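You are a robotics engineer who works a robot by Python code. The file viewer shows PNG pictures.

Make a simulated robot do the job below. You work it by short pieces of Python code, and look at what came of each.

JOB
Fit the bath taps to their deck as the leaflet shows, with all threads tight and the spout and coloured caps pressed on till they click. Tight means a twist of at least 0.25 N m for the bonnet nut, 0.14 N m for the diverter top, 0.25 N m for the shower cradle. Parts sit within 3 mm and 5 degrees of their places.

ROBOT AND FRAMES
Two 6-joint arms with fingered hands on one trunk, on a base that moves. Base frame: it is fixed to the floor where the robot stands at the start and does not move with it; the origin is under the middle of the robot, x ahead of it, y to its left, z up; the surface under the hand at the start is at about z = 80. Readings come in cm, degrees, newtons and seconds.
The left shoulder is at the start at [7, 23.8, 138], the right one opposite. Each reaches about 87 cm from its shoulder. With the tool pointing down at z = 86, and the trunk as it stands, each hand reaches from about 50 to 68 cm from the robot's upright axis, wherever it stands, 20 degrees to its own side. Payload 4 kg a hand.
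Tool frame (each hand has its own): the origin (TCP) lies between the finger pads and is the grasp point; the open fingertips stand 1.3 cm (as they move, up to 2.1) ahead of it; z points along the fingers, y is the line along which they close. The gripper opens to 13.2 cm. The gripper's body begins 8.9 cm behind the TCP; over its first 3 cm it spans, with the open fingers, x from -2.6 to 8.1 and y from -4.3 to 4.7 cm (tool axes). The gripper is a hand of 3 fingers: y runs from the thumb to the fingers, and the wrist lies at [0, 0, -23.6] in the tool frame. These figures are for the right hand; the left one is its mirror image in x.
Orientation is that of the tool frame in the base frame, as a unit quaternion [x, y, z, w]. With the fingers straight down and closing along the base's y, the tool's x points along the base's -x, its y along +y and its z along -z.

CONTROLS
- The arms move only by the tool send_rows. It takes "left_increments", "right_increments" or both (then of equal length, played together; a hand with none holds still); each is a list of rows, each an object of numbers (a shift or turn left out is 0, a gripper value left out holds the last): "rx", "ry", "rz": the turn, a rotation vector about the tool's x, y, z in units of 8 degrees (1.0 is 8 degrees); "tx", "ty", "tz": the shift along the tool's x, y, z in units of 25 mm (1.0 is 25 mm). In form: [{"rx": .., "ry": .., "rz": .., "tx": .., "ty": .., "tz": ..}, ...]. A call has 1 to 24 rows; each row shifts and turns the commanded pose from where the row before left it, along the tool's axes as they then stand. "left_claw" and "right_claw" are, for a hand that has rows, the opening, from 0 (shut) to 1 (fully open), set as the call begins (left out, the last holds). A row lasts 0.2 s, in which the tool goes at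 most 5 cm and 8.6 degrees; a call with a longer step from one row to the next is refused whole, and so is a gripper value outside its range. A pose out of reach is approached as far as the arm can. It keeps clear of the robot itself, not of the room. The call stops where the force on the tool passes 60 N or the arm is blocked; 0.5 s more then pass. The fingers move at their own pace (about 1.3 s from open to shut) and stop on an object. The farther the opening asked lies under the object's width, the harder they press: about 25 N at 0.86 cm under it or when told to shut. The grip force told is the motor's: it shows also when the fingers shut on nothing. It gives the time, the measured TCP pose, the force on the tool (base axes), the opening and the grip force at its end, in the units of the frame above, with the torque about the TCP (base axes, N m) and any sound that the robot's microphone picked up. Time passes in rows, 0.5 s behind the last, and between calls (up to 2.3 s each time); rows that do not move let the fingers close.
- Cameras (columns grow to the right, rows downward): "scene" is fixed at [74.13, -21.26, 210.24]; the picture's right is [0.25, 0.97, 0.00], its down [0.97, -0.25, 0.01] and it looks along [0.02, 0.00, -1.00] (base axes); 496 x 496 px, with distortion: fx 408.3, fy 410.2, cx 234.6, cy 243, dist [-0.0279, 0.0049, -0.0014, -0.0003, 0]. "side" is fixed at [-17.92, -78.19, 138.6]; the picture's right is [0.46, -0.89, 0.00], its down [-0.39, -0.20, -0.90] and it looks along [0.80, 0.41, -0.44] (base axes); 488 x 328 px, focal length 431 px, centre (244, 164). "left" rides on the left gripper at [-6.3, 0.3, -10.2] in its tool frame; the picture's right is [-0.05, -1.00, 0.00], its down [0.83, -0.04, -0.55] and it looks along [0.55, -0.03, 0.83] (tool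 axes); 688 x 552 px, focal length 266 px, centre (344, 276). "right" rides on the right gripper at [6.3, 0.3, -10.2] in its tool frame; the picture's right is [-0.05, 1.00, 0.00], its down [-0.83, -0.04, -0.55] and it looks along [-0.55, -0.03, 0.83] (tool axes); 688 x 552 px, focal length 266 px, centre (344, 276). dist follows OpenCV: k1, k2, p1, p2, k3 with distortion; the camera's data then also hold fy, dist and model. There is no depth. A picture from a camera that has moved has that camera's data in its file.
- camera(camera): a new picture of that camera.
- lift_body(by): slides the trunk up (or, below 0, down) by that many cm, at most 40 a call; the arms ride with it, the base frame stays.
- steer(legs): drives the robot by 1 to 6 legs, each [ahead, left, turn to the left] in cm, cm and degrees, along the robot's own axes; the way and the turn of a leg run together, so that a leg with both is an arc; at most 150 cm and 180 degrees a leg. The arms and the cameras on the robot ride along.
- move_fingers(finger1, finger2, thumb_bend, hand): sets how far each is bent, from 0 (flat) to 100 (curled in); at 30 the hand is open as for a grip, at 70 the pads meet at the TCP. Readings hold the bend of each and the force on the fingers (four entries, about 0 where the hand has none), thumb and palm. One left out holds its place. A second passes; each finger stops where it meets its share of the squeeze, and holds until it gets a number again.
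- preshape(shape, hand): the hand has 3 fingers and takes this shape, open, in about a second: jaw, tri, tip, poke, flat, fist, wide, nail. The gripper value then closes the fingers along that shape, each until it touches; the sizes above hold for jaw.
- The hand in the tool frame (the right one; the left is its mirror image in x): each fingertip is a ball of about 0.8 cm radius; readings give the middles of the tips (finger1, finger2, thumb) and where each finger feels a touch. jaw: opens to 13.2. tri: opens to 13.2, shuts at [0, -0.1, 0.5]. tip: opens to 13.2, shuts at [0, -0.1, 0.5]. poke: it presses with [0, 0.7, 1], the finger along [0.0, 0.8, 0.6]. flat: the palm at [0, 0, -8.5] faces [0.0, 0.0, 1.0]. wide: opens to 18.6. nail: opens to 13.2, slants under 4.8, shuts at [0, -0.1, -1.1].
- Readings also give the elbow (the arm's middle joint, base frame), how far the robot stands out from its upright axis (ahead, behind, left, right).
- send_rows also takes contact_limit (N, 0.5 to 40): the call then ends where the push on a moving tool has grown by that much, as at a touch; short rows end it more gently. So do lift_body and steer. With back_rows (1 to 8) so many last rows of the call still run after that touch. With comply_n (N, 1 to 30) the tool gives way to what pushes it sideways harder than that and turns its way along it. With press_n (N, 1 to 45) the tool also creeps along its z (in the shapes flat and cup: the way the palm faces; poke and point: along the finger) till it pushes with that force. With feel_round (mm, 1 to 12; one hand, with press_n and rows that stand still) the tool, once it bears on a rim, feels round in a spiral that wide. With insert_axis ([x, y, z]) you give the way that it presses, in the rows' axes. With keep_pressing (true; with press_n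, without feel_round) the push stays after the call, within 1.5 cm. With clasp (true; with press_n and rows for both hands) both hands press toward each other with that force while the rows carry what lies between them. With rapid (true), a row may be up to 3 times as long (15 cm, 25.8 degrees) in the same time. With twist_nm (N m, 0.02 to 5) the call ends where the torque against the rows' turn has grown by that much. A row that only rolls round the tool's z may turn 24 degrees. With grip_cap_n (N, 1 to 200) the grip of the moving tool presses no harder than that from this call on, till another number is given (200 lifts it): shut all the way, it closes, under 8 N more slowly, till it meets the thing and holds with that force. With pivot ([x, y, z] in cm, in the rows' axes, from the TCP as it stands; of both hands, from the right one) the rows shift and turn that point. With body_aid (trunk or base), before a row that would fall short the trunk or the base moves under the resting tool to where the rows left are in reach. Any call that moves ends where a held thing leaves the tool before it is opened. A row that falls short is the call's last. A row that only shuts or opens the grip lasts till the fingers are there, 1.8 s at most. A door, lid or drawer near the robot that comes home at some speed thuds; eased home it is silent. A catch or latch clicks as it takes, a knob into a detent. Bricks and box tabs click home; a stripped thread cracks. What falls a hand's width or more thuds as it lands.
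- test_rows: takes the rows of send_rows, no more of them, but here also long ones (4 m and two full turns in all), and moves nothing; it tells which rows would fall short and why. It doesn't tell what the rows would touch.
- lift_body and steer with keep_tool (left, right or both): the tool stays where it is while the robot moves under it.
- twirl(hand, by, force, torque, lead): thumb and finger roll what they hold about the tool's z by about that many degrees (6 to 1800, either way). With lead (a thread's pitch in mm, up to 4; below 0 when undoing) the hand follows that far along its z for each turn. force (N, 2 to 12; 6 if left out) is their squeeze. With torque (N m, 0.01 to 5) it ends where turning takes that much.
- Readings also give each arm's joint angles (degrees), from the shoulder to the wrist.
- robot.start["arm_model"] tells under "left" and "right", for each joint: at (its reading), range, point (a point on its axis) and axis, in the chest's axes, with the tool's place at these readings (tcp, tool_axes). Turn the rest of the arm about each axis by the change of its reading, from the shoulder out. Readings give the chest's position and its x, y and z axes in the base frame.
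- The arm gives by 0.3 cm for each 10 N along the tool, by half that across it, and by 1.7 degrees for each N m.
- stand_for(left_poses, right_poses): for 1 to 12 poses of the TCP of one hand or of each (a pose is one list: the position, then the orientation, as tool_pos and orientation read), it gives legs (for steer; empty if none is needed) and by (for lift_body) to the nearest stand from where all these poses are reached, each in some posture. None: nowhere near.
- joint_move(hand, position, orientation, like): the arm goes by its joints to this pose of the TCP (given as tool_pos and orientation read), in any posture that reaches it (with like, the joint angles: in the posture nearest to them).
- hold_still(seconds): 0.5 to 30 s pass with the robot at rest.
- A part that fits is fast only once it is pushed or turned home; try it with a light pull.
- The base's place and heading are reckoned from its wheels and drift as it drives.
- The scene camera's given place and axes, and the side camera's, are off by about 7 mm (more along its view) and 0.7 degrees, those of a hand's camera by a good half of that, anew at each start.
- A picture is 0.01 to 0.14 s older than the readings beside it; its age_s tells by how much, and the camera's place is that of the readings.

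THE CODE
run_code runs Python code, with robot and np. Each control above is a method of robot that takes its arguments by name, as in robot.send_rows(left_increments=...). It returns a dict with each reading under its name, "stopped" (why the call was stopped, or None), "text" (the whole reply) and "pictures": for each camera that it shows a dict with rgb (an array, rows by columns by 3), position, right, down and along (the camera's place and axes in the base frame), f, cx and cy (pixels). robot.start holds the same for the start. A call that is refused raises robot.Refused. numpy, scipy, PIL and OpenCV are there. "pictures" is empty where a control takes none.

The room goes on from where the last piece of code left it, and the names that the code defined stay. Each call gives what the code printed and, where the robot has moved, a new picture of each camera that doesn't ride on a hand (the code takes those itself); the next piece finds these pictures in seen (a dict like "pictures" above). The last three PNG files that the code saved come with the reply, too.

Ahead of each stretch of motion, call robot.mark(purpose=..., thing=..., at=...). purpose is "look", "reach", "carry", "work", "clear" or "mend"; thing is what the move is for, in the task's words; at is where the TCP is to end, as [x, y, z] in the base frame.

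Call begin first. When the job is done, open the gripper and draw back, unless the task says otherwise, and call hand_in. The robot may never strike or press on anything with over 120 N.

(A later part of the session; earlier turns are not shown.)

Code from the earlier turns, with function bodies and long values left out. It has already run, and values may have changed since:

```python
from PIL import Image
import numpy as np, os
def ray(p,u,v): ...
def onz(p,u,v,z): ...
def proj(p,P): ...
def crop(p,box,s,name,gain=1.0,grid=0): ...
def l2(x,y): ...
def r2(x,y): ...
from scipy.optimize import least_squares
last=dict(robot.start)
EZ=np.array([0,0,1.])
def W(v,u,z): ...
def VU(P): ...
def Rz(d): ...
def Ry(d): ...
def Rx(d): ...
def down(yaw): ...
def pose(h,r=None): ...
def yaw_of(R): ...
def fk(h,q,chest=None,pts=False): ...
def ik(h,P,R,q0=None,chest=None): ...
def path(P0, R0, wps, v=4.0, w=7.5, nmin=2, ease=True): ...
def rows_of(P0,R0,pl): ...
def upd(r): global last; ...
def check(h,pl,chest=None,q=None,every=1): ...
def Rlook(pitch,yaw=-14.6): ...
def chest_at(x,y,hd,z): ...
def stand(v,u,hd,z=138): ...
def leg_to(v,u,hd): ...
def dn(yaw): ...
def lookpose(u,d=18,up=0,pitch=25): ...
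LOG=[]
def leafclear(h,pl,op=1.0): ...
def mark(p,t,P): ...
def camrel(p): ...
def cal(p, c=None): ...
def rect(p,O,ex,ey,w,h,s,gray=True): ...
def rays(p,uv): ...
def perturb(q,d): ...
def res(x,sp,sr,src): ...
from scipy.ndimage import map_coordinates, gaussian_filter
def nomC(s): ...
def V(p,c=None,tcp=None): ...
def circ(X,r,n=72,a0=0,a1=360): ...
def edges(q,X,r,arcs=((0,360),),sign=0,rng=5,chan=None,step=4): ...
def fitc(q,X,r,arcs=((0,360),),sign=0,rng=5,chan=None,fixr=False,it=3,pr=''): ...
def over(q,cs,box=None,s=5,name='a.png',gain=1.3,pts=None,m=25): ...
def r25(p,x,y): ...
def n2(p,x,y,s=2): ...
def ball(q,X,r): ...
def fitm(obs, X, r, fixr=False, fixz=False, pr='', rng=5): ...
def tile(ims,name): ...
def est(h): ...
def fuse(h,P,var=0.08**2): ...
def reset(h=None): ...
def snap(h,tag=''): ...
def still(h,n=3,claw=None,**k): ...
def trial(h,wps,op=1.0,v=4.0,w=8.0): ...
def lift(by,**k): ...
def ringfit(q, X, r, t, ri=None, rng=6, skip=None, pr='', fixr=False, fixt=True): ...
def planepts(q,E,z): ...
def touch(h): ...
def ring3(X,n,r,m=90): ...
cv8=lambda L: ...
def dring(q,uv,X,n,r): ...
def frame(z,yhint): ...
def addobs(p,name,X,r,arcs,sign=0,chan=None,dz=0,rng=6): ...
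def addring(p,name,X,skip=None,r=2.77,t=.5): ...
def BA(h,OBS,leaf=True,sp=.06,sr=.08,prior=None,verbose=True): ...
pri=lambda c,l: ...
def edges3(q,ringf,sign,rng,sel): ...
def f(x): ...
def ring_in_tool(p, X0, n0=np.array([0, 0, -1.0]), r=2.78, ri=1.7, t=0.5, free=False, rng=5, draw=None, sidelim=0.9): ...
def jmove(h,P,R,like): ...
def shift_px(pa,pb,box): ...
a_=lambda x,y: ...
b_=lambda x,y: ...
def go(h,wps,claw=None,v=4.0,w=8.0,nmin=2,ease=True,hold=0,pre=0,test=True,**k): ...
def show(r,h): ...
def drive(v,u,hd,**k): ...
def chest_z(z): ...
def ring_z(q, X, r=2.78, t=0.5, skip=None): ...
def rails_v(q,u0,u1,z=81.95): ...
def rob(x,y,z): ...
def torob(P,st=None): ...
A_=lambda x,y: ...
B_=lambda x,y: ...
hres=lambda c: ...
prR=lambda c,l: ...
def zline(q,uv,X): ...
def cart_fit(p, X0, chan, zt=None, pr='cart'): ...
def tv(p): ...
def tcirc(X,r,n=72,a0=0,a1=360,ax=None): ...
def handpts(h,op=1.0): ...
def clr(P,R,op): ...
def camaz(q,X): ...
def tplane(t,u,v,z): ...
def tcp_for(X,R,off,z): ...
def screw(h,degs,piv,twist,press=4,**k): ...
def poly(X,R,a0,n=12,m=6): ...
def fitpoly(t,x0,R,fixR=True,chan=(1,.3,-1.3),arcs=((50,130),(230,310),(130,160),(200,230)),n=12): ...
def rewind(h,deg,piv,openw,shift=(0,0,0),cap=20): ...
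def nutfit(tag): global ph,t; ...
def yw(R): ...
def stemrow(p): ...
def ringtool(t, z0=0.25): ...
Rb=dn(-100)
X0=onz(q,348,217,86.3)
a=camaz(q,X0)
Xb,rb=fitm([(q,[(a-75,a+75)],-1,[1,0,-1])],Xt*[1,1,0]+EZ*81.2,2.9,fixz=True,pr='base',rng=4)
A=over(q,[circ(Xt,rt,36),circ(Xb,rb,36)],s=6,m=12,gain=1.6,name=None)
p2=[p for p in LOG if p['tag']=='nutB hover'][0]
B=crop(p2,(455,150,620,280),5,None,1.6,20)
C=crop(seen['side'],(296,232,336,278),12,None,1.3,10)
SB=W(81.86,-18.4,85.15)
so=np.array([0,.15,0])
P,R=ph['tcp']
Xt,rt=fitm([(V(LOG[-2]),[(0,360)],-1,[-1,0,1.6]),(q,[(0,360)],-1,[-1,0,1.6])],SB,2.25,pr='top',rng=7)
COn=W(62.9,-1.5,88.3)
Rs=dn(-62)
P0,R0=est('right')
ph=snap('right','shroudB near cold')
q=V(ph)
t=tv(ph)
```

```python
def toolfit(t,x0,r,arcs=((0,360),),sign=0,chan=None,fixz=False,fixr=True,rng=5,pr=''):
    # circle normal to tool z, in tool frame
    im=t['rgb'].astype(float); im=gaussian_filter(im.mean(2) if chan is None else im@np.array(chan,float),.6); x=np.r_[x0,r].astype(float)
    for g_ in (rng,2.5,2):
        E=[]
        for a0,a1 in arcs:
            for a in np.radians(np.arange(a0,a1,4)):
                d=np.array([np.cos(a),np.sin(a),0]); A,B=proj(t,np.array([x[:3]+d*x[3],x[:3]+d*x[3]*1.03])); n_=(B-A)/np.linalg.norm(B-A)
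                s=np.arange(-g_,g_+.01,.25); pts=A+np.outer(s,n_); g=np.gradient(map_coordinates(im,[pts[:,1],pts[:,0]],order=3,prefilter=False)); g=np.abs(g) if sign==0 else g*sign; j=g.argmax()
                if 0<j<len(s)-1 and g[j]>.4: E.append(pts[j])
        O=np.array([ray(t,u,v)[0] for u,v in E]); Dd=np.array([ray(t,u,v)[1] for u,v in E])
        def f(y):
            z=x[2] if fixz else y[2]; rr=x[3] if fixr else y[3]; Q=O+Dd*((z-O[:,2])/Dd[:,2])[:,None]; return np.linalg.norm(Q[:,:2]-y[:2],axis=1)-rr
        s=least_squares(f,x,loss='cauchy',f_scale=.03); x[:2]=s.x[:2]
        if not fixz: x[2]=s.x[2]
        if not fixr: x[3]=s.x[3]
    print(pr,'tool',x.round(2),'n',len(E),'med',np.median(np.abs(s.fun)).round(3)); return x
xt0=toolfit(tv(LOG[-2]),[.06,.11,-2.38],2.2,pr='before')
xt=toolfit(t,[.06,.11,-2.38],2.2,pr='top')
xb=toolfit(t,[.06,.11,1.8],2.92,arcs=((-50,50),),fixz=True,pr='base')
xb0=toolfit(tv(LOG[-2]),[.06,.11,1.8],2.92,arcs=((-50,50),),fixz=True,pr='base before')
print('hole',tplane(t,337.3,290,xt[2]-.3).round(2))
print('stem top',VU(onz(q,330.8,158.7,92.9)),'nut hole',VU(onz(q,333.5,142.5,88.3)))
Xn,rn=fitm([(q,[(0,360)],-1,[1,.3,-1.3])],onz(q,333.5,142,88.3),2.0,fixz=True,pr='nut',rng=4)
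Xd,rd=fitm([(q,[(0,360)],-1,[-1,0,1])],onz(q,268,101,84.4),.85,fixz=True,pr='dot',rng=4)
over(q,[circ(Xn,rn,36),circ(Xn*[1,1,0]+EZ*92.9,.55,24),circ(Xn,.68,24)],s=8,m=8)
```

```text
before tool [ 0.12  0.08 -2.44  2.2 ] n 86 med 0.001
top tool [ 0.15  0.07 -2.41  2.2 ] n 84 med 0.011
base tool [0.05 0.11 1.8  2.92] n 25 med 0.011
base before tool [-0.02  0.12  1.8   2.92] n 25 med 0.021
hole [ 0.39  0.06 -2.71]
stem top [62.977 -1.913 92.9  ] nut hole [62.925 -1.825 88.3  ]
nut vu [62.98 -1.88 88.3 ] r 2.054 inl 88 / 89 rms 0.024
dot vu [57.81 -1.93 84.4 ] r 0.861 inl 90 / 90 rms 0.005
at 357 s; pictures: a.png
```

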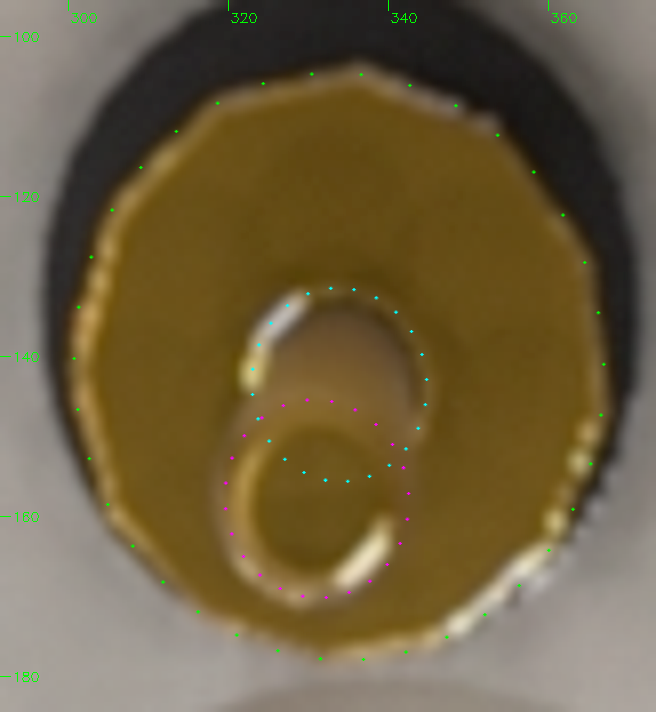

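```python
COn=W(62.97,-1.89,88.3); so=np.array([.05,.09,0])
r=go('right',[(tcp_for(COn,Rs,so,96.0),Rs),(tcp_for(COn,Rs,so,92.6),Rs)],v=1.6)
r=go('right',[(tcp_for(COn,Rs,so,91.8),Rs),(tcp_for(COn,Rs,so,86.0),Rs)],v=0.4,contact_limit=4,ease=False)
ph=snap('right','shroudB down'); q=V(ph); t=tv(ph); xt=toolfit(t,[.06,.11,-2.38],2.2,pr='top')
crop(ph,(240,140,450,370),3.5,'a.png',1.5,20)
```

```text
t=358.4 right vu=[62.96 -1.99 92.41] yaw=-61.8 z=[ 0.    -0.004 -1.   ] F=[0.3, 0.2, -1.6] M=[0.03, 0.02, 0.02] w=4.97 g=11.8 q=[-7.7, 12.9, 0.0, 111.0, 12.9, -102.9, 15.6]
   rows 6 err [ 0.05 -0.01 -0.19] [-0.25  0.05  0.19]
t=362.3 right vu=[62.87 -1.93 86.88] yaw=-61.8 z=[-0.002 -0.005 -1.   ] F=[1.1, -0.6, -0.9] M=[-0.02, 0.04, -0.02] w=4.97 g=12.1 q=[-8.4, 10.4, 0.0, 101.9, 10.2, -93.3, 13.1]
    stopped in row 17 (right hand): the force on the tool changed by as much as was asked; the commanded pose now lies on the row's line, as far along as the tool got
   rows 17 err [-0.05  0.04  0.88] [-0.27  0.21  0.19]
top tool [ 0.09  0.13 -2.39  2.2 ] n 71 med 0.008
at 362 s; pictures: scene, side, a.png
```

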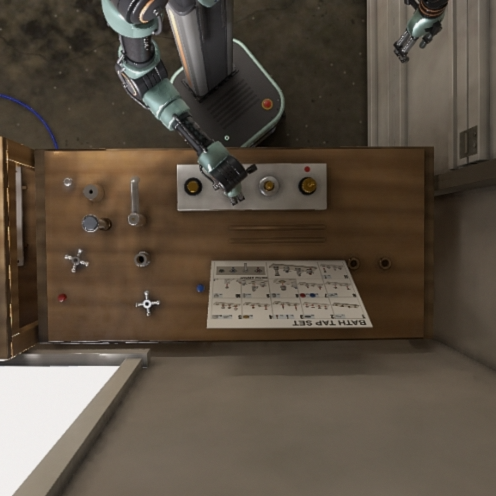

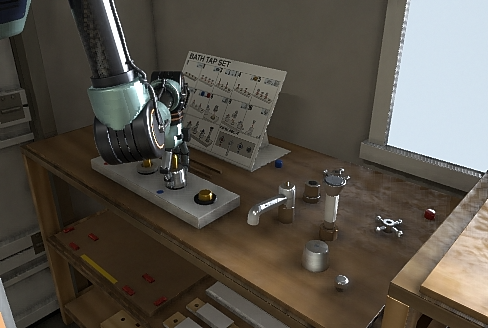

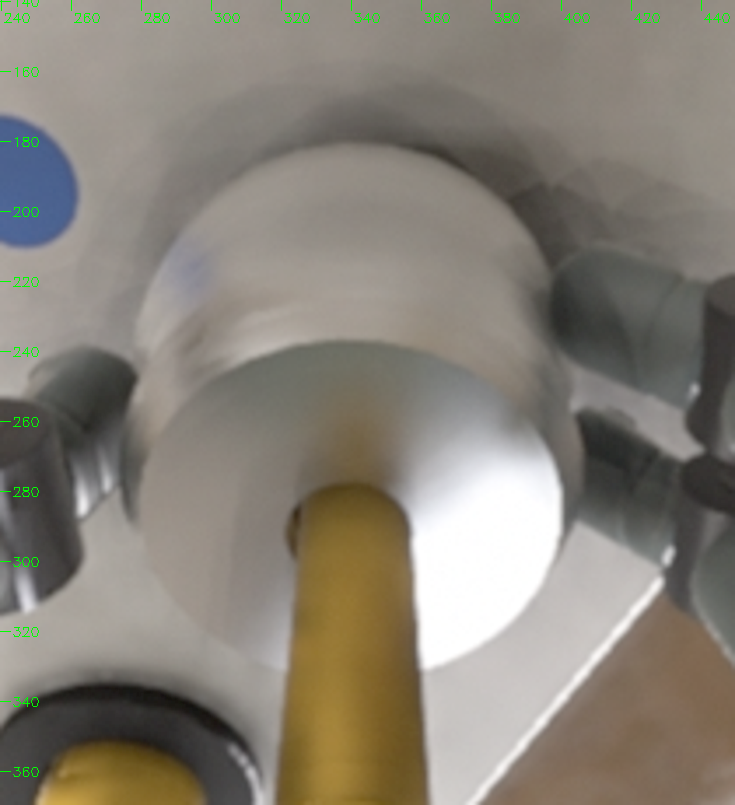

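```python
P0,R0=est('right')
mark('clear','shroud',P0+EZ*9)
r=go('right',[(P0+EZ*2.5,R0),(P0+EZ*9,dn(-42))],claw=8.0/13.2,pre=2,grip_cap_n=20,v=3)
ph=snap('right','shroudB released'); q=V(ph)
Xt,rt=fitm([(q,[(0,360)],0)],COn*[1,1,0]+EZ*89.1,2.2,pr='top',rng=4,fixr=True)
over(q,[circ(COn*[1,1,0]+EZ*89.1,2.2,36),circ(COn*[1,1,0]+EZ*84.9,2.92,36),circ(COn*[1,1,0]+EZ*92.9,.55,24)],s=6,m=14,name='b.png')
SA=W(63.6,-44.2,85.4); Ra=dn(-10)
mark('reach','shroud',SA-EZ*2.3)
drive(15.8,-2.7,10)
r=go('right',[(W(61.5,-36,95),dn(-30)),(W(63,-43.6,92.5),Ra),(W(63.4,-44.2,89.8),Ra)])
ph=snap('right','shroudA hover'); q=V(ph); Image.fromarray(ph['rgb']).save('a.png')
```

```text
t=365.2 right vu=[62.65 -2.08 95.83] yaw=-41.9 z=[-0.001  0.002 -1.   ] F=[0.8, -0.3, -0.4] M=[0.03, 0.0, 0.0] w=7.78 g=0.2 q=[-7.3, 15.2, 0.0, 116.7, 16.1, -108.2, -1.8]
   rows 7 err [-0.18 -0.15  0.05] [0.16 0.05 0.07]
top vu [62.94 -1.81 89.06] r 2.2 inl 77 / 83 rms 0.014
base [15.846 -3.098] 8.63 None [14.7, -6.72, 143.29] L [ 52.666  34.056 101.31 ] R [ 56.542 -26.126  95.87 ]
t=369.9 right vu=[ 63.62 -44.09  89.73] yaw=-9.7 z=[ 0.002  0.    -1.   ] F=[0.3, -0.6, -0.1] M=[0.05, 0.0, 0.0] w=7.78 g=0.0 q=[-0.2, 38.8, 0.0, 84.0, 39.0, -85.0, -75.3]
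   rows 10 err [ 0.22  0.11 -0.07] [-0.02 -0.11  0.26]
at 370 s; pictures: scene, side, b.png, a.png
```

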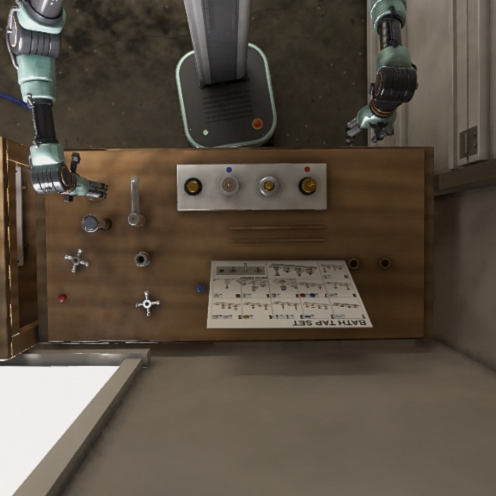

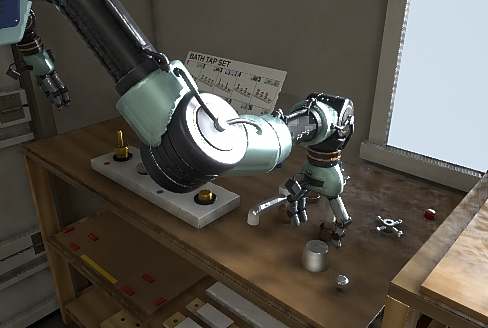

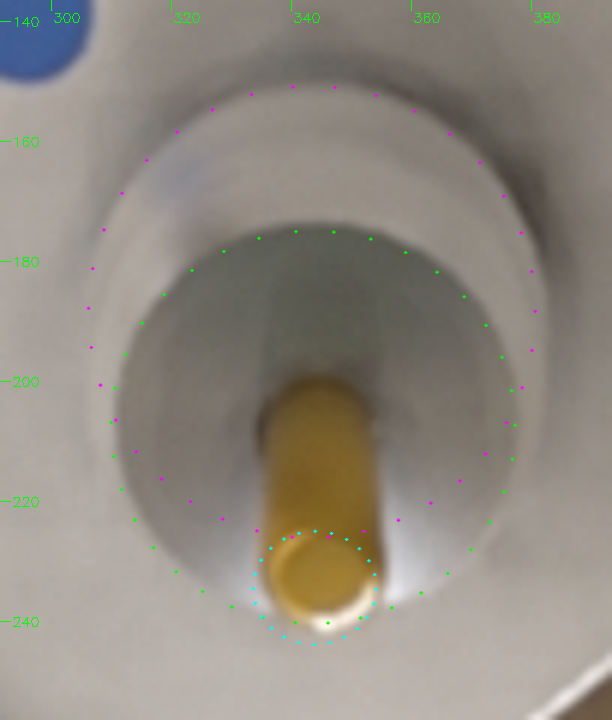

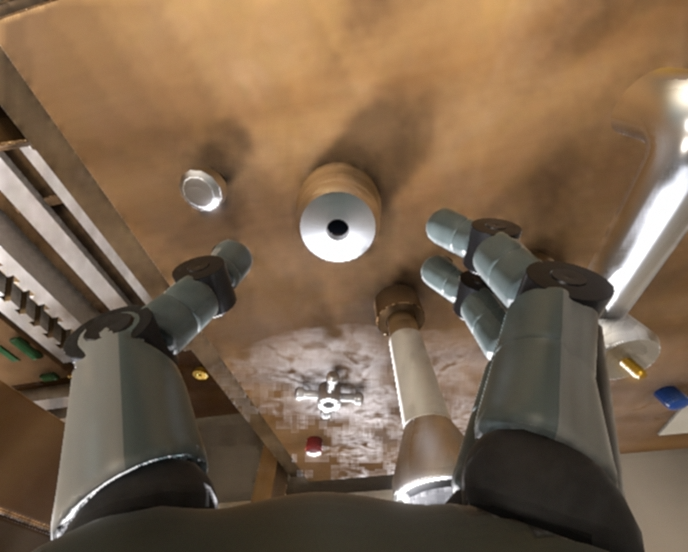

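```python
Xt,rt=fitm([(q,[(0,360)],-1,[-1,0,1.6])],onz(q,338,226,85.35),2.2,fixz=True,pr='top',rng=5)
SA=Xt.copy(); so=np.array([0,.13,0])
r=go('right',[(tcp_for(SA,Ra,so,87.5),Ra),(tcp_for(SA,Ra,so,83.1),Ra)],v=2)
ph=snap('right','shroudA low'); q=V(ph); t=tv(ph); xt=toolfit(t,[.06,.11,-2.35],2.2,pr='top',rng=7)
crop(ph,(210,160,480,380),3,'a.png',1.5,20)
```

```text
top vu [ 64.   -44.29  85.35] r 2.222 inl 90 / 90 rms 0.017
t=371.3 right vu=[ 63.95 -44.55  83.18] yaw=-9.7 z=[ 0.002  0.    -1.   ] F=[0.1, 0.4, -0.7] M=[-0.02, 0.02, -0.02] w=7.78 g=0.1 q=[3.8, 32.5, 0.0, 69.9, 33.4, -76.7, -82.5]
   rows 5 err [-0.04 -0.14  0.08] [-0.02 -0.11  0.26]
top tool [ 0.02  0.35 -2.14  2.2 ] n 89 med 0.009
at 371 s; pictures: scene, side, a.png
```

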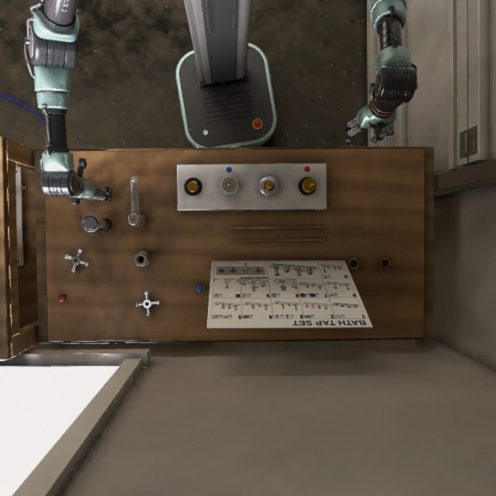

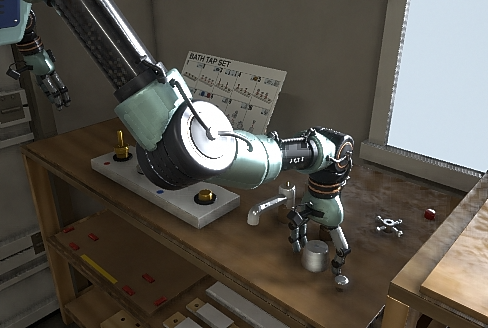

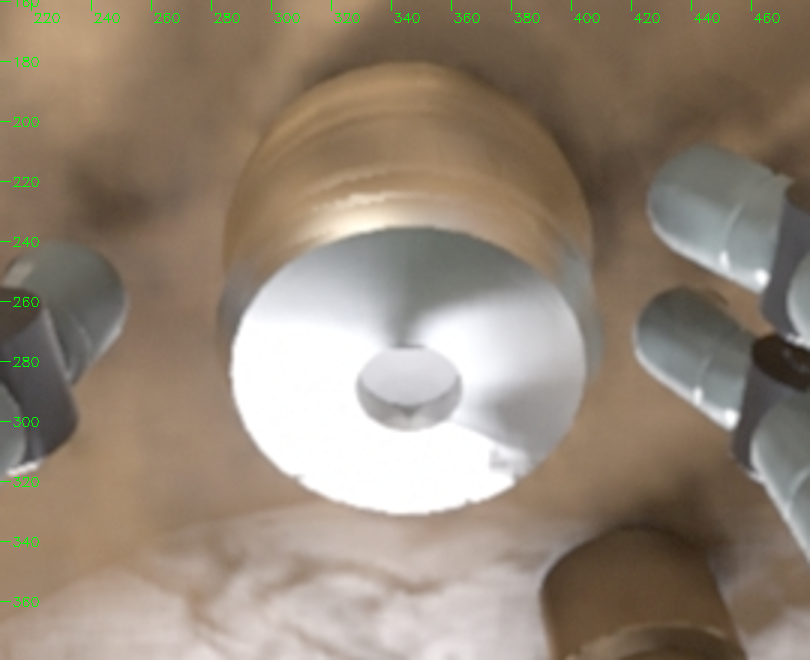

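```python
r=upd(robot.send_rows(right_increments=[{'ty':0.2/2.5,'tz':.1/2.5},{'tz':0.},{'tz':0.}],right_claw=0.,grip_cap_n=12)); show(r,'right'); reset('right'); touch('right')
HOn=W(62.9,22.4,88.3)
mark('carry','shroud',HOn-EZ*1.5)
P0,R0=est('right')
r=go('right',[(P0+EZ*4,R0),(W(64,-41.5,92.5),dn(-10)),(W(65,-34,96.4),dn(-14)),(W(69.2,-24,96.6),dn(-20))],v=3.5)
drive(15.8,-2.8,57)
ph=snap('right','shroudA near hot'); q=V(ph); t=tv(ph); touch('right'); Image.fromarray(ph['rgb']).save('b.png'); print(VU(ph['tcp'][0]),yw(ph['tcp'][1]))
crop(ph,(240,80,450,350),3.5,'a.png',1.5,20)
```

```text
t=372.3 right vu=[ 63.82 -44.45  83.27] yaw=-9.7 z=[ 0.002  0.    -1.   ] F=[0.8, 0.2, 0.0] M=[0.03, -0.02, 0.0] w=5.58 g=0.1 q=[3.8, 32.3, 0.0, 69.9, 33.1, -76.7, -82.4]
    ['right_touch: [-, [-0.99, 2.99, 0.68], -]']
t=374.9 right vu=[ 69.2  -23.64  96.59] yaw=-19.8 z=[-0.004  0.002 -1.   ] F=[-0.5, 0.8, 0.8] M=[-0.03, -0.02, -0.01] w=0.0 g=12.7 q=[16.2, 8.0, 0.0, 91.2, 8.2, -107.4, -61.2]
   rows 10 err [ 0.    0.36 -0.01] [0.18 0.18 0.19]
base [15.984 -2.318] 57.93 None [14.54, -6.24, 143.25] L [ 11.68   49.526 101.24 ] R [66.344 24.419 96.55 ]
    []
[66.303 24.477 96.517] 29.334936684381603
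at 377 s; pictures: scene, side, b.png, a.png
```

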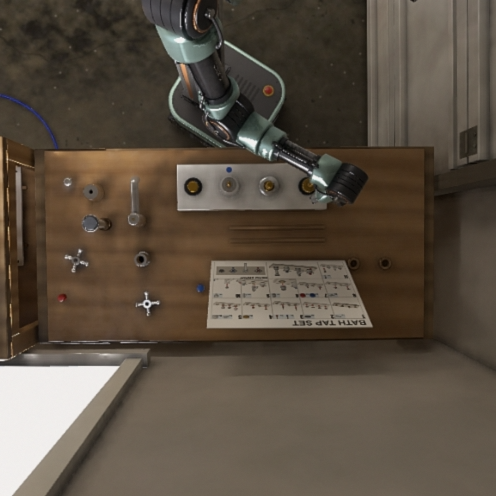

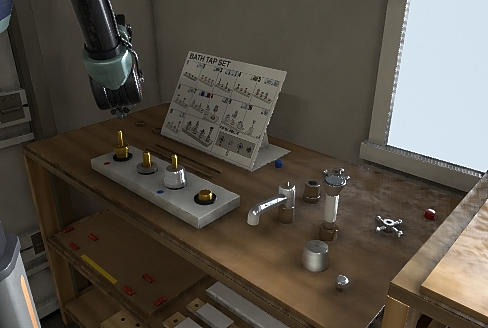

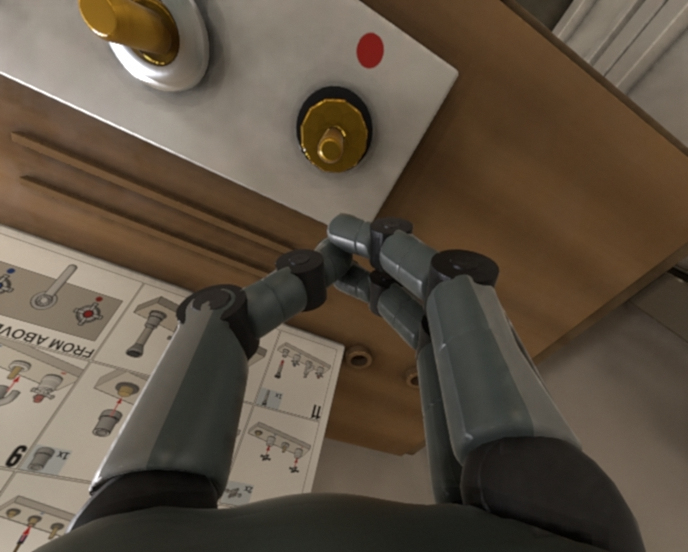

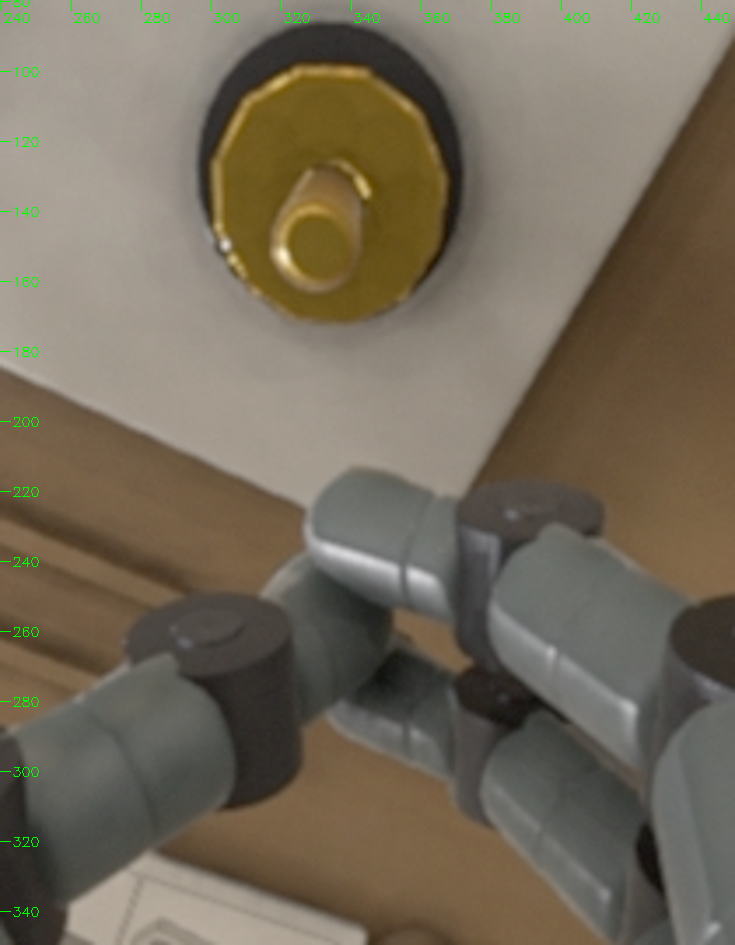

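```python
Xn,rn=fitm([(q,[(0,360)],-1,[1,.3,-1.3])],onz(q,334,135,88.3),2.0,fixz=True,pr='hot nut',rng=4)
mark('mend','shroud',SA-EZ*2.3)
drive(15.8,-2.8,10)
r=go('right',[(W(65,-34,96.0),dn(-14)),(W(63.6,-43.2,92.5),Ra),(W(63.8,-44.3,89.5),Ra)],claw=8/13.2,grip_cap_n=20)
ph=snap('right','shroudA hover 2'); q=V(ph); Image.fromarray(ph['rgb']).save('a.png')
```

```text
hot nut vu [62.89 22.38 88.3 ] r 2.054 inl 89 / 89 rms 0.022
base [15.381 -3.375] 8.33 None [14.49, -6.86, 143.38] L [ 52.693  33.516 101.21 ] R [ 69.05  -24.235  96.55 ]
t=382.2 right vu=[ 63.9  -44.39  89.61] yaw=-9.9 z=[-0.002 -0.    -1.   ] F=[0.2, -0.8, 0.2] M=[-0.03, 0.01, -0.01] w=7.93 g=0.1 q=[1.7, 37.6, 0.0, 82.4, 37.7, -85.7, -76.6]
   rows 7 err [ 0.1  -0.09  0.11] [0.02 0.11 0.14]
at 382 s; pictures: scene, side, a.png
```

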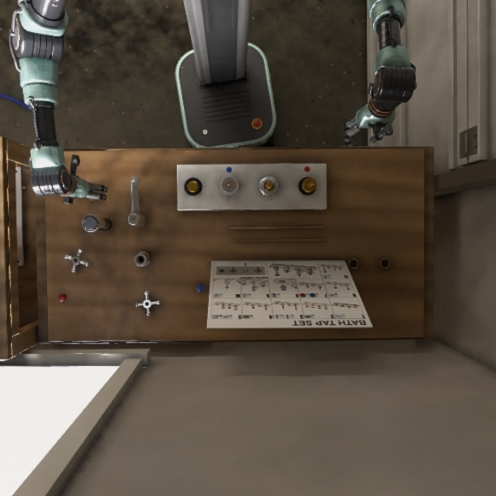

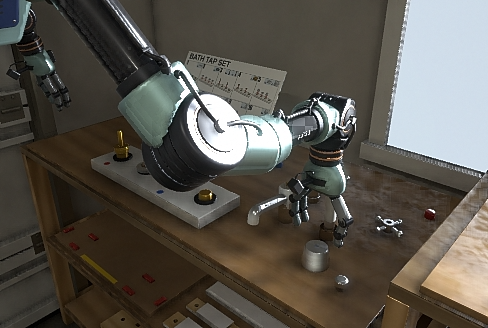

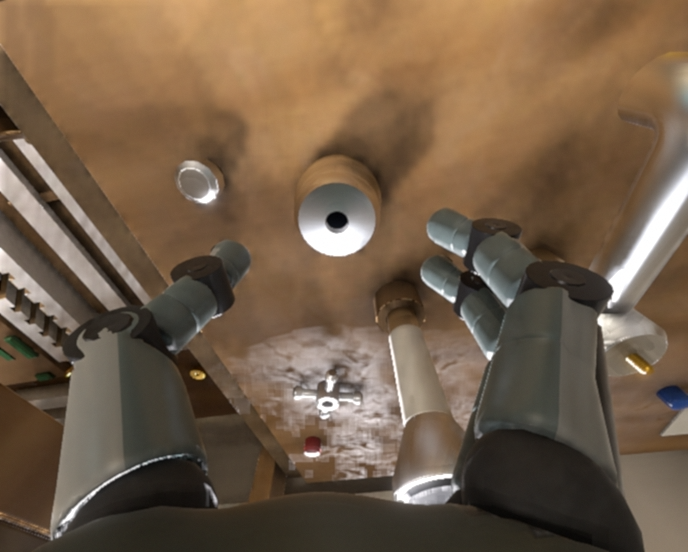

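```python
def grip(h,cap,wlo,whi,n=2):
    r=still(h,n,claw=0,grip_cap_n=cap)
    for k in range(3):
        if r[h+'_finger_force']>.6*cap or r[h+'_gripper_width']<wlo: break
        r=still(h,2)
    touch(h); w=r[h+'_gripper_width']
    assert wlo<w<whi and r[h+'_finger_force']>.5*cap, 'grip not as expected'
    return r
def held(h,wlo,whi):
    w=last[h+'_gripper_width']; assert wlo<w<whi and last[h+'_finger_force']>1.5, 'thing not held'
Xt,rt=fitm([(q,[(0,360)],-1,[-1,0,1.6])],onz(q,337,219,85.35),2.2,fixz=True,pr='top',rng=5)
SA=Xt.copy(); so=np.array([0,0.0,0])
r=go('right',[(tcp_for(SA,Ra,so,87.5),Ra),(tcp_for(SA,Ra,so,83.0),Ra)],v=2)
ph=snap('right','shroudA low'); q=V(ph); t=tv(ph); xt=toolfit(t,[.06,.11,-2.35],2.2,pr='top',rng=7)
assert abs(xt[0])<.4 and abs(xt[1]-.12)<.4
r=grip('right',12,4.7,5.4)
ph=snap('right','shroudA grip'); q=V(ph); t=tv(ph); xt=toolfit(t,[.06,.11,-2.35],2.2,pr='top',rng=7)
crop(ph,(210,160,480,380),3,'a.png',1.5,20)
```

```text
top vu [ 63.77 -44.5   85.35] r 2.217 inl 90 / 90 rms 0.015
t=383.7 right vu=[ 63.71 -44.29  82.99] yaw=-9.9 z=[ 0.002  0.002 -1.   ] F=[0.1, 0.4, -0.7] M=[0.02, 0.0, 0.01] w=7.93 g=0.0 q=[4.7, 31.2, 0.0, 69.0, 32.1, -76.6, -82.8]
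   rows 5 err [-0.06  0.21 -0.01] [ 0.09 -0.14  0.14]
top tool [-0.05 -0.08 -2.59  2.2 ] n 88 med 0.008
t=385.6 right vu=[ 63.74 -44.32  82.96] yaw=-9.9 z=[ 0.002  0.002 -1.   ] F=[-1.1, -0.3, -0.1] M=[0.02, 0.0, 0.02] w=4.98 g=12.0 q=[4.8, 31.2, 0.0, 68.9, 32.0, -76.5, -82.9]
   tips [[1.2, 3.16, 0.54], [-1.21, 3.31, 0.49], [-0.01, -3.35, 0.47]] ff [4.6, 5.7, 0.0, 0.0, 10.7, 0.1]
    ['right_touch: [[0.94, 2.58, 0.48], [-1.1, 2.72, 0.54], [-0.09, -2.81, 0.38]]']
top tool [-0.04 -0.04 -2.58  2.2 ] n 87 med 0.008
at 386 s; pictures: scene, side, a.png
```

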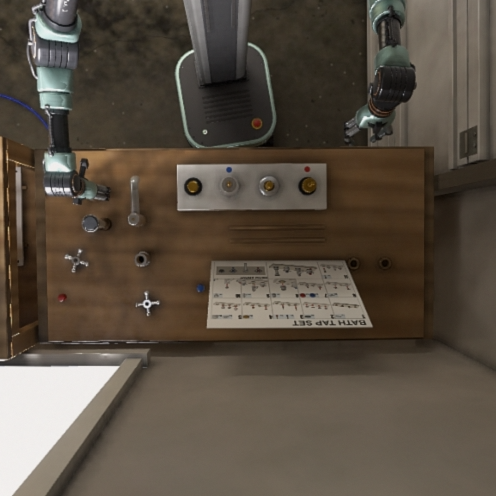

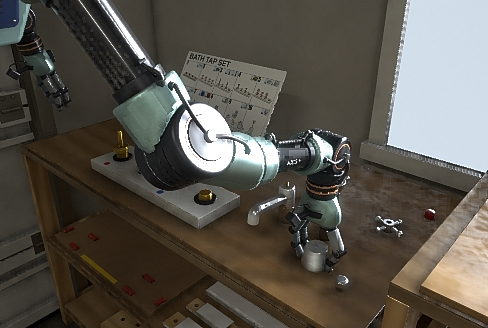

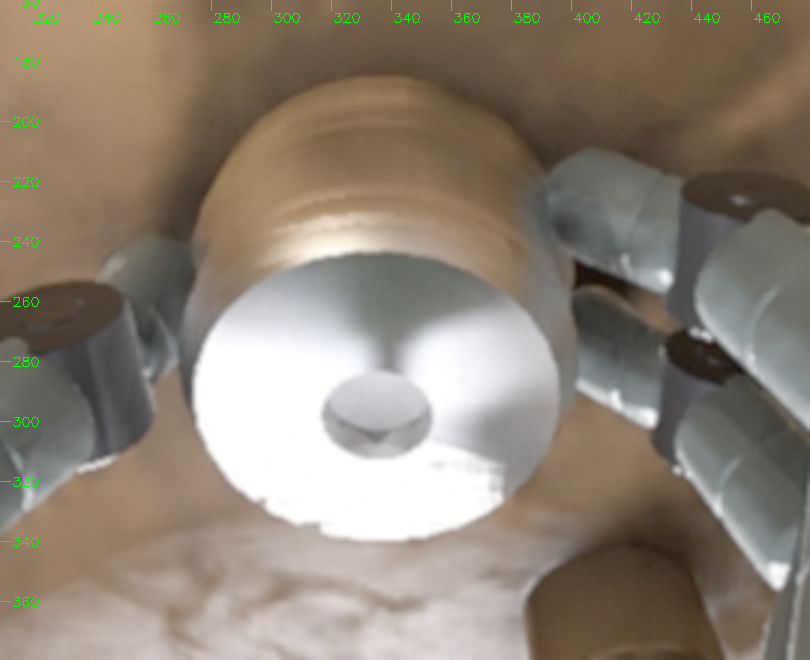

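```python
mark('carry','shroud',HOn-EZ*1.5)
P0,R0=est('right')
r=go('right',[(P0+EZ*4,R0),(W(64,-41.5,92.5),dn(-10)),(W(65,-34,96.2),dn(-14)),(W(69.0,-24.3,96.4),dn(-20))],v=3.5); held('right',4.7,5.4)
drive(15.8,-2.8,57)
ph=snap('right','shroudA near hot'); q=V(ph); t=tv(ph); touch('right'); print(VU(ph['tcp'][0]),yw(ph['tcp'][1]))
xt=toolfit(t,xt[:3],2.2,pr='top',rng=5); xb=toolfit(t,[0,0,1.65],2.92,arcs=((-50,50),),fixz=True,pr='base')
Xn,rn=fitm([(q,[(0,360)],-1,[1,.3,-1.3])],W(62.89,22.38,88.3),2.0,fixz=True,pr='hot nut',rng=8)
over(q,[circ(Xn,rn,36),circ(Xn*[1,1,0]+EZ*92.9,.55,24),circ(Xn,.68,24)],s=3.5,box=(240,60,450,350))
```

```text
t=388.4 right vu=[ 68.93 -24.29  96.34] yaw=-19.7 z=[ 0.006  0.004 -1.   ] F=[0.2, -0.6, -2.1] M=[0.0, 0.0, 0.01] w=4.96 g=11.9 q=[15.6, 8.2, 0.0, 91.6, 8.3, -106.9, -61.7]
   rows 10 err [-0.07  0.01 -0.06] [ 0.12 -0.4   0.33]
base [16.28  -2.344] 56.63 None [15.04, -6.21, 143.35] L [ 13.075  49.683 101.24 ] R [67.154 23.411 96.42 ]
    ['right_touch: [[0.92, 2.66, 0.46], [-1.07, 2.69, 0.56], [-0.08, -2.74, 0.37]]']
[67.126 23.456 96.397] 28.880143825645405
top tool [-0.13 -0.05 -2.53  2.2 ] n 83 med 0.01
base tool [-0.14 -0.07  1.65  2.92] n 21 med 0.011
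hot nut vu [62.98 22.08 88.3 ] r 2.066 inl 90 / 90 rms 0.019
at 391 s; pictures: scene, side, a.png
```

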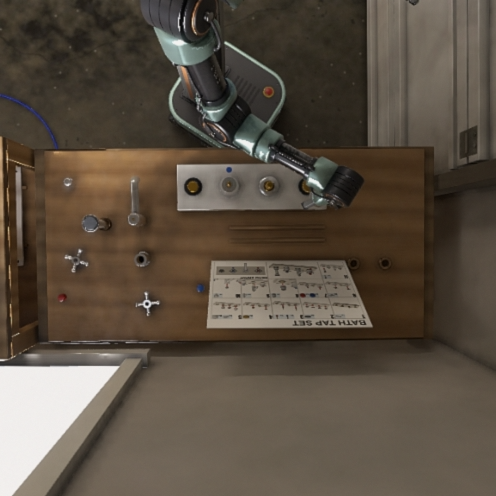

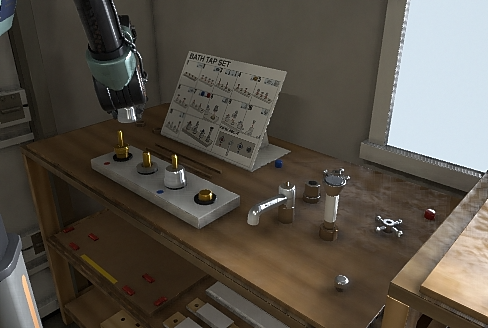

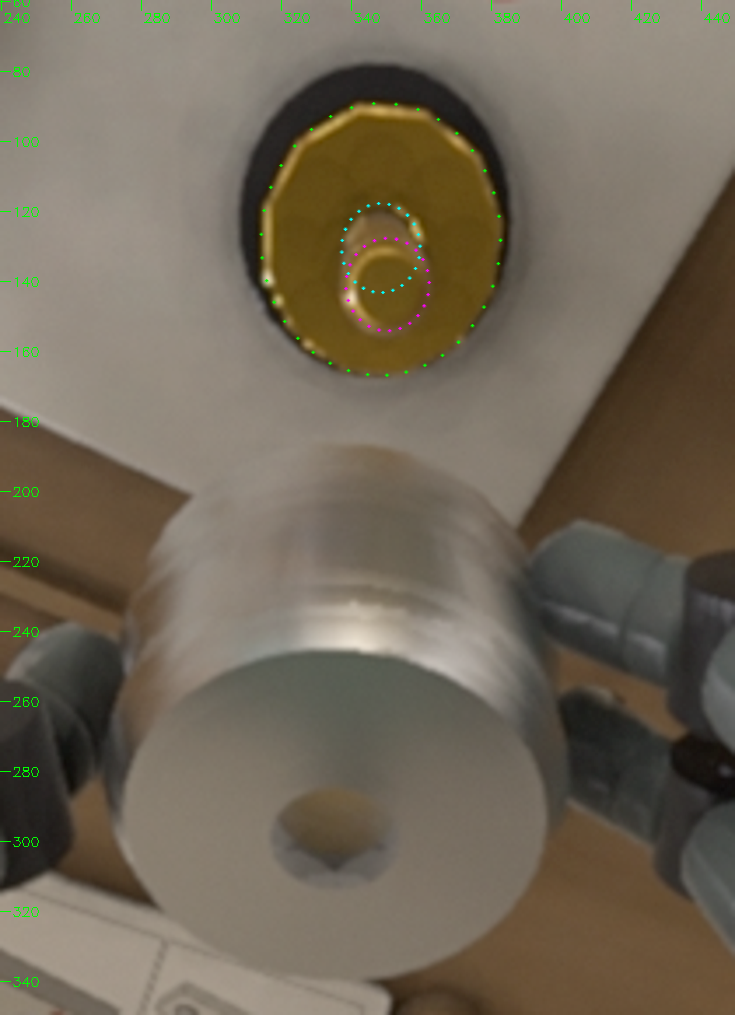

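```python
HOn=W(63.02,22.09,88.3); so=np.array([-.15,-.05,0]); Rs=dn(29)
r=go('right',[(tcp_for(HOn,Rs,so,95.9),Rs),(tcp_for(HOn,Rs,so,92.5),Rs)],v=1.6)
r=go('right',[(tcp_for(HOn,Rs,so,91.7),Rs),(tcp_for(HOn,Rs,so,86.0),Rs)],v=0.4,contact_limit=4,ease=False)
ph=snap('right','shroudA down'); q=V(ph); t=tv(ph); xt=toolfit(t,xt[:3],2.2,pr='top')
crop(ph,(240,140,450,370),3.5,'a.png',1.5,20)
```

```text
t=392.9 right vu=[62.86 22.02 92.29] yaw=28.9 z=[ 0.001  0.003 -1.   ] F=[-0.8, -0.2, -1.4] M=[0.02, 0.01, 0.04] w=4.96 g=12.1 q=[8.0, 3.7, 0.0, 95.0, 3.8, -102.6, -61.6]
   rows 6 err [-0.01 -0.04 -0.21] [ 0.13 -0.1  -0.12]
t=396.8 right vu=[62.94 21.98 86.63] yaw=28.9 z=[ 0.001  0.003 -1.   ] F=[-1.1, -0.9, -0.2] M=[0.03, -0.03, -0.01] w=4.96 g=11.8 q=[7.9, 3.3, 0.0, 84.5, 3.3, -92.0, -62.3]
    stopped in row 16 (right hand): the force on the tool changed by as much as was asked; the commanded pose now lies on the row's line, as far along as the tool got
   rows 16 err [ 0.07 -0.08  0.63] [ 0.13 -0.1  -0.12]
top tool [-0.12 -0.05 -2.54  2.2 ] n 75 med 0.009
at 397 s; pictures: scene, side, a.png
```

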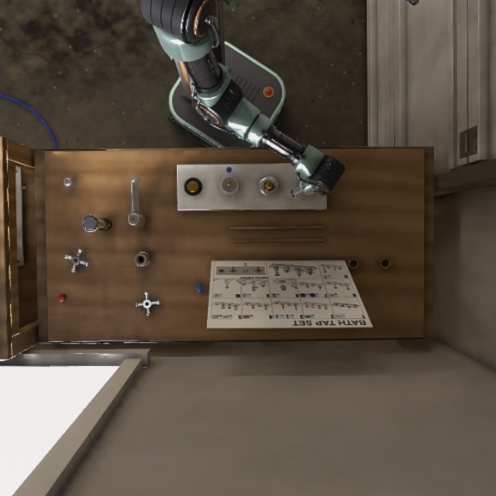

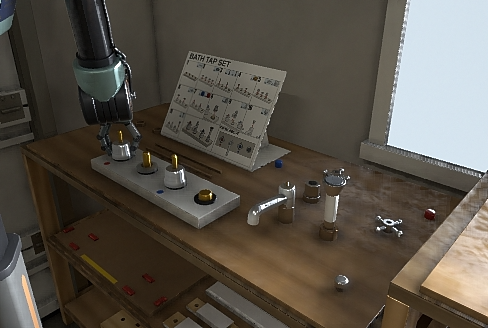

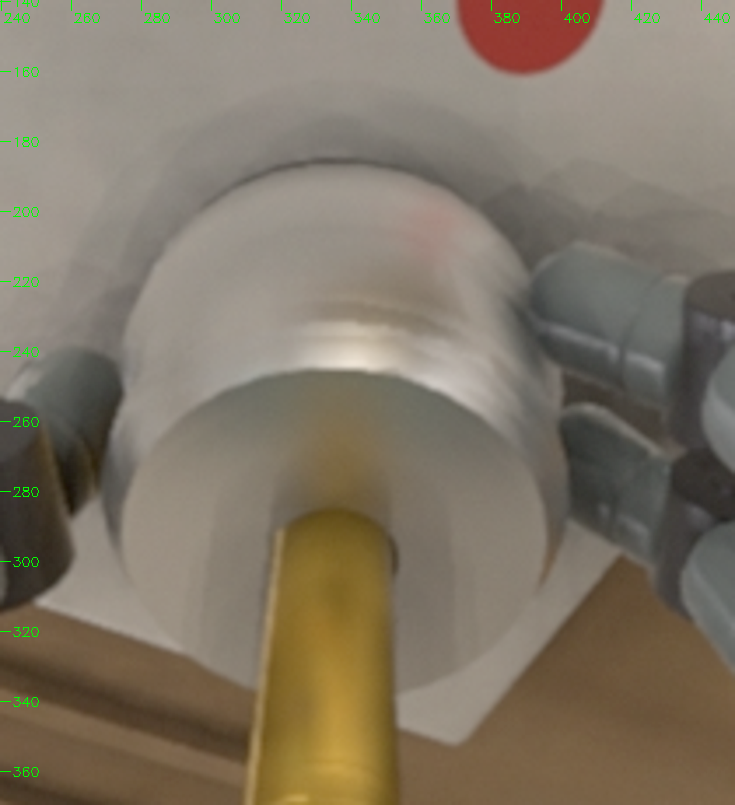

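```python
def views_of(X,dmax=45,rowmax=470):
    out=[]
    for i,p in enumerate(LOG):
        if p['cam'] not in('left','right') or 'tcp' not in p: continue
        qq=V(p); c=proj(qq,np.array([X]))[0]; d=(X-qq['position'])@qq['along']
        if d>3 and 30<c[0]<660 and 25<c[1]<rowmax and d<dmax: out.append((i,p['tag'],round(d),c.round().tolist()))
    return out
for nm,X in [('crossA',W(85,-50,83)),('crossB',W(98.5,-28,83)),('red',W(97.6,-54.7,82.5)),('blue',W(94,-12,82.5))]:
    print(nm,views_of(X))
```

```text
crossA [(49, 'r1', 25, [139.0, 77.0]), (88, 'scr', 35, [652.0, 465.0]), (90, 'nutB hover', 18, [189.0, 299.0]), (91, 'nutB low', 15, [152.0, 354.0]), (112, 'shroudB hover', 35, [423.0, 434.0]), (117, 'shroudA hover', 30, [331.0, 401.0]), (118, 'shroudA low', 24, [332.0, 467.0]), (120, 'shroudA hover 2', 29, [333.0, 401.0])]
crossB [(2, 'leafA', 30, [89.0, 200.0]), (49, 'r1', 39, [268.0, 286.0]), (50, 'r2', 27, [511.0, 178.0]), (51, 'r3', 14, [658.0, 249.0]), (55, 'sh hover', 32, [131.0, 452.0]), (56, 'sh low', 31, [126.0, 462.0]), (58, 'park', 36, [162.0, 264.0]), (74, 'r4', 44, [198.0, 262.0]), (90, 'nutB hover', 33, [254.0, 463.0]), (92, 'nutB carried', 26, [40.0, 222.0]), (108, 'ring over spigot', 39, [604.0, 435.0]), (111, 'ring released', 40, [602.0, 433.0]), (112, 'shroudB hover', 21, [580.0, 278.0]), (114, 'shroudB near cold', 43, [469.0, 407.0]), (117, 'shroudA hover', 34, [520.0, 438.0]), (120, 'shroudA hover 2', 34, [525.0, 438.0])]
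red [(49, 'r1', 29, [62.0, 153.0]), (50, 'r2', 28, [251.0, 179.0]), (51, 'r3', 15, [171.0, 249.0]), (52, 'wR low', 12, [102.0, 269.0]), (53, 'wR press', 11, [81.0, 282.0]), (54, 'wR lift', 12, [104.0, 270.0]), (112, 'shroudB hover', 36, [518.0, 436.0]), (117, 'shroudA hover', 38, [320.0, 451.0]), (120, 'shroudA hover 2', 37, [322.0, 452.0])]
blue [(0, '', 26, [267.0, 45.0]), (2, 'leafA', 27, [219.0, 172.0]), (3, 'leafB', 27, [74.0, 152.0]), (19, 'hot hover', 33, [46.0, 429.0]), (20, 'hot hover2', 33, [46.0, 429.0]), (49, 'r1', 43, [369.0, 317.0]), (55, 'sh hover', 32, [271.0, 450.0]), (56, 'sh low', 32, [270.0, 459.0]), (58, 'park', 40, [286.0, 253.0]), (64, 'hot cart', 35, [70.0, 423.0]), (65, 'hot cart in', 33, [56.0, 439.0]), (66, 'hot cart rel', 33, [59.0, 435.0]), (70, 'cold cart', 37, [396.0, 431.0]), (71, 'cold cart in', 36, [398.0, 438.0]), (72, 'cold cart in', 35, [400.0, 444.0]), (73, 'cold cart rel', 35, [400.0, 447.0]), (74, 'r4', 44, [294.0, 237.0]), (92, 'nutB carried', 35, [169.0, 331.0]), (103, 'snug', 32, [643.0, 453.0]), (108, 'ring over spigot', 31, [624.0, 364.0]), (111, 'ring released', 31, [621.0, 362.0]), (112, 'shroudB hover', 13, [558.0, 31.0]), (114, 'shroudB near cold', 34, [524.0, 332.0]), (115, 'shroudB down', 28, [567.0, 425.0]), (116, 'shroudB released', 39, [442.0, 387.0])]
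at 397 s; pictures: none, as the robot has not moved
```

```python
def cz(i,c,h=45,s=5,g=1.4):
    p=LOG[i]; c=[int(c[0]),int(c[1])]; return crop(p,(c[0]-h,c[1]-h,c[0]+h,c[1]+h),s,None,g,20)
r1=np.hstack([cz(49,(139,77)),cz(112,(423,434)),cz(120,(331,401)),cz(90,(254,455))])
r2=np.hstack([cz(2,(89,200)),cz(50,(511,178)),cz(112,(600,255)),cz(49,(268,286))])
r3=np.hstack([cz(112,(558,45)),cz(90,(45,305)),cz(2,(219,172)),cz(120,(643,400))])
Image.fromarray(np.vstack([r1,r2,r3])).save('a.png')
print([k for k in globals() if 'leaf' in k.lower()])
Image.fromarray(LOG[3]['rgb']).resize((1376,1104),Image.BICUBIC).save('b.png'); Image.fromarray(LOG[2]['rgb']).resize((1376,1104),Image.BICUBIC).save('c.png')
```

```text
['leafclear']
at 397 s; pictures: a.png, b.png, c.png
```

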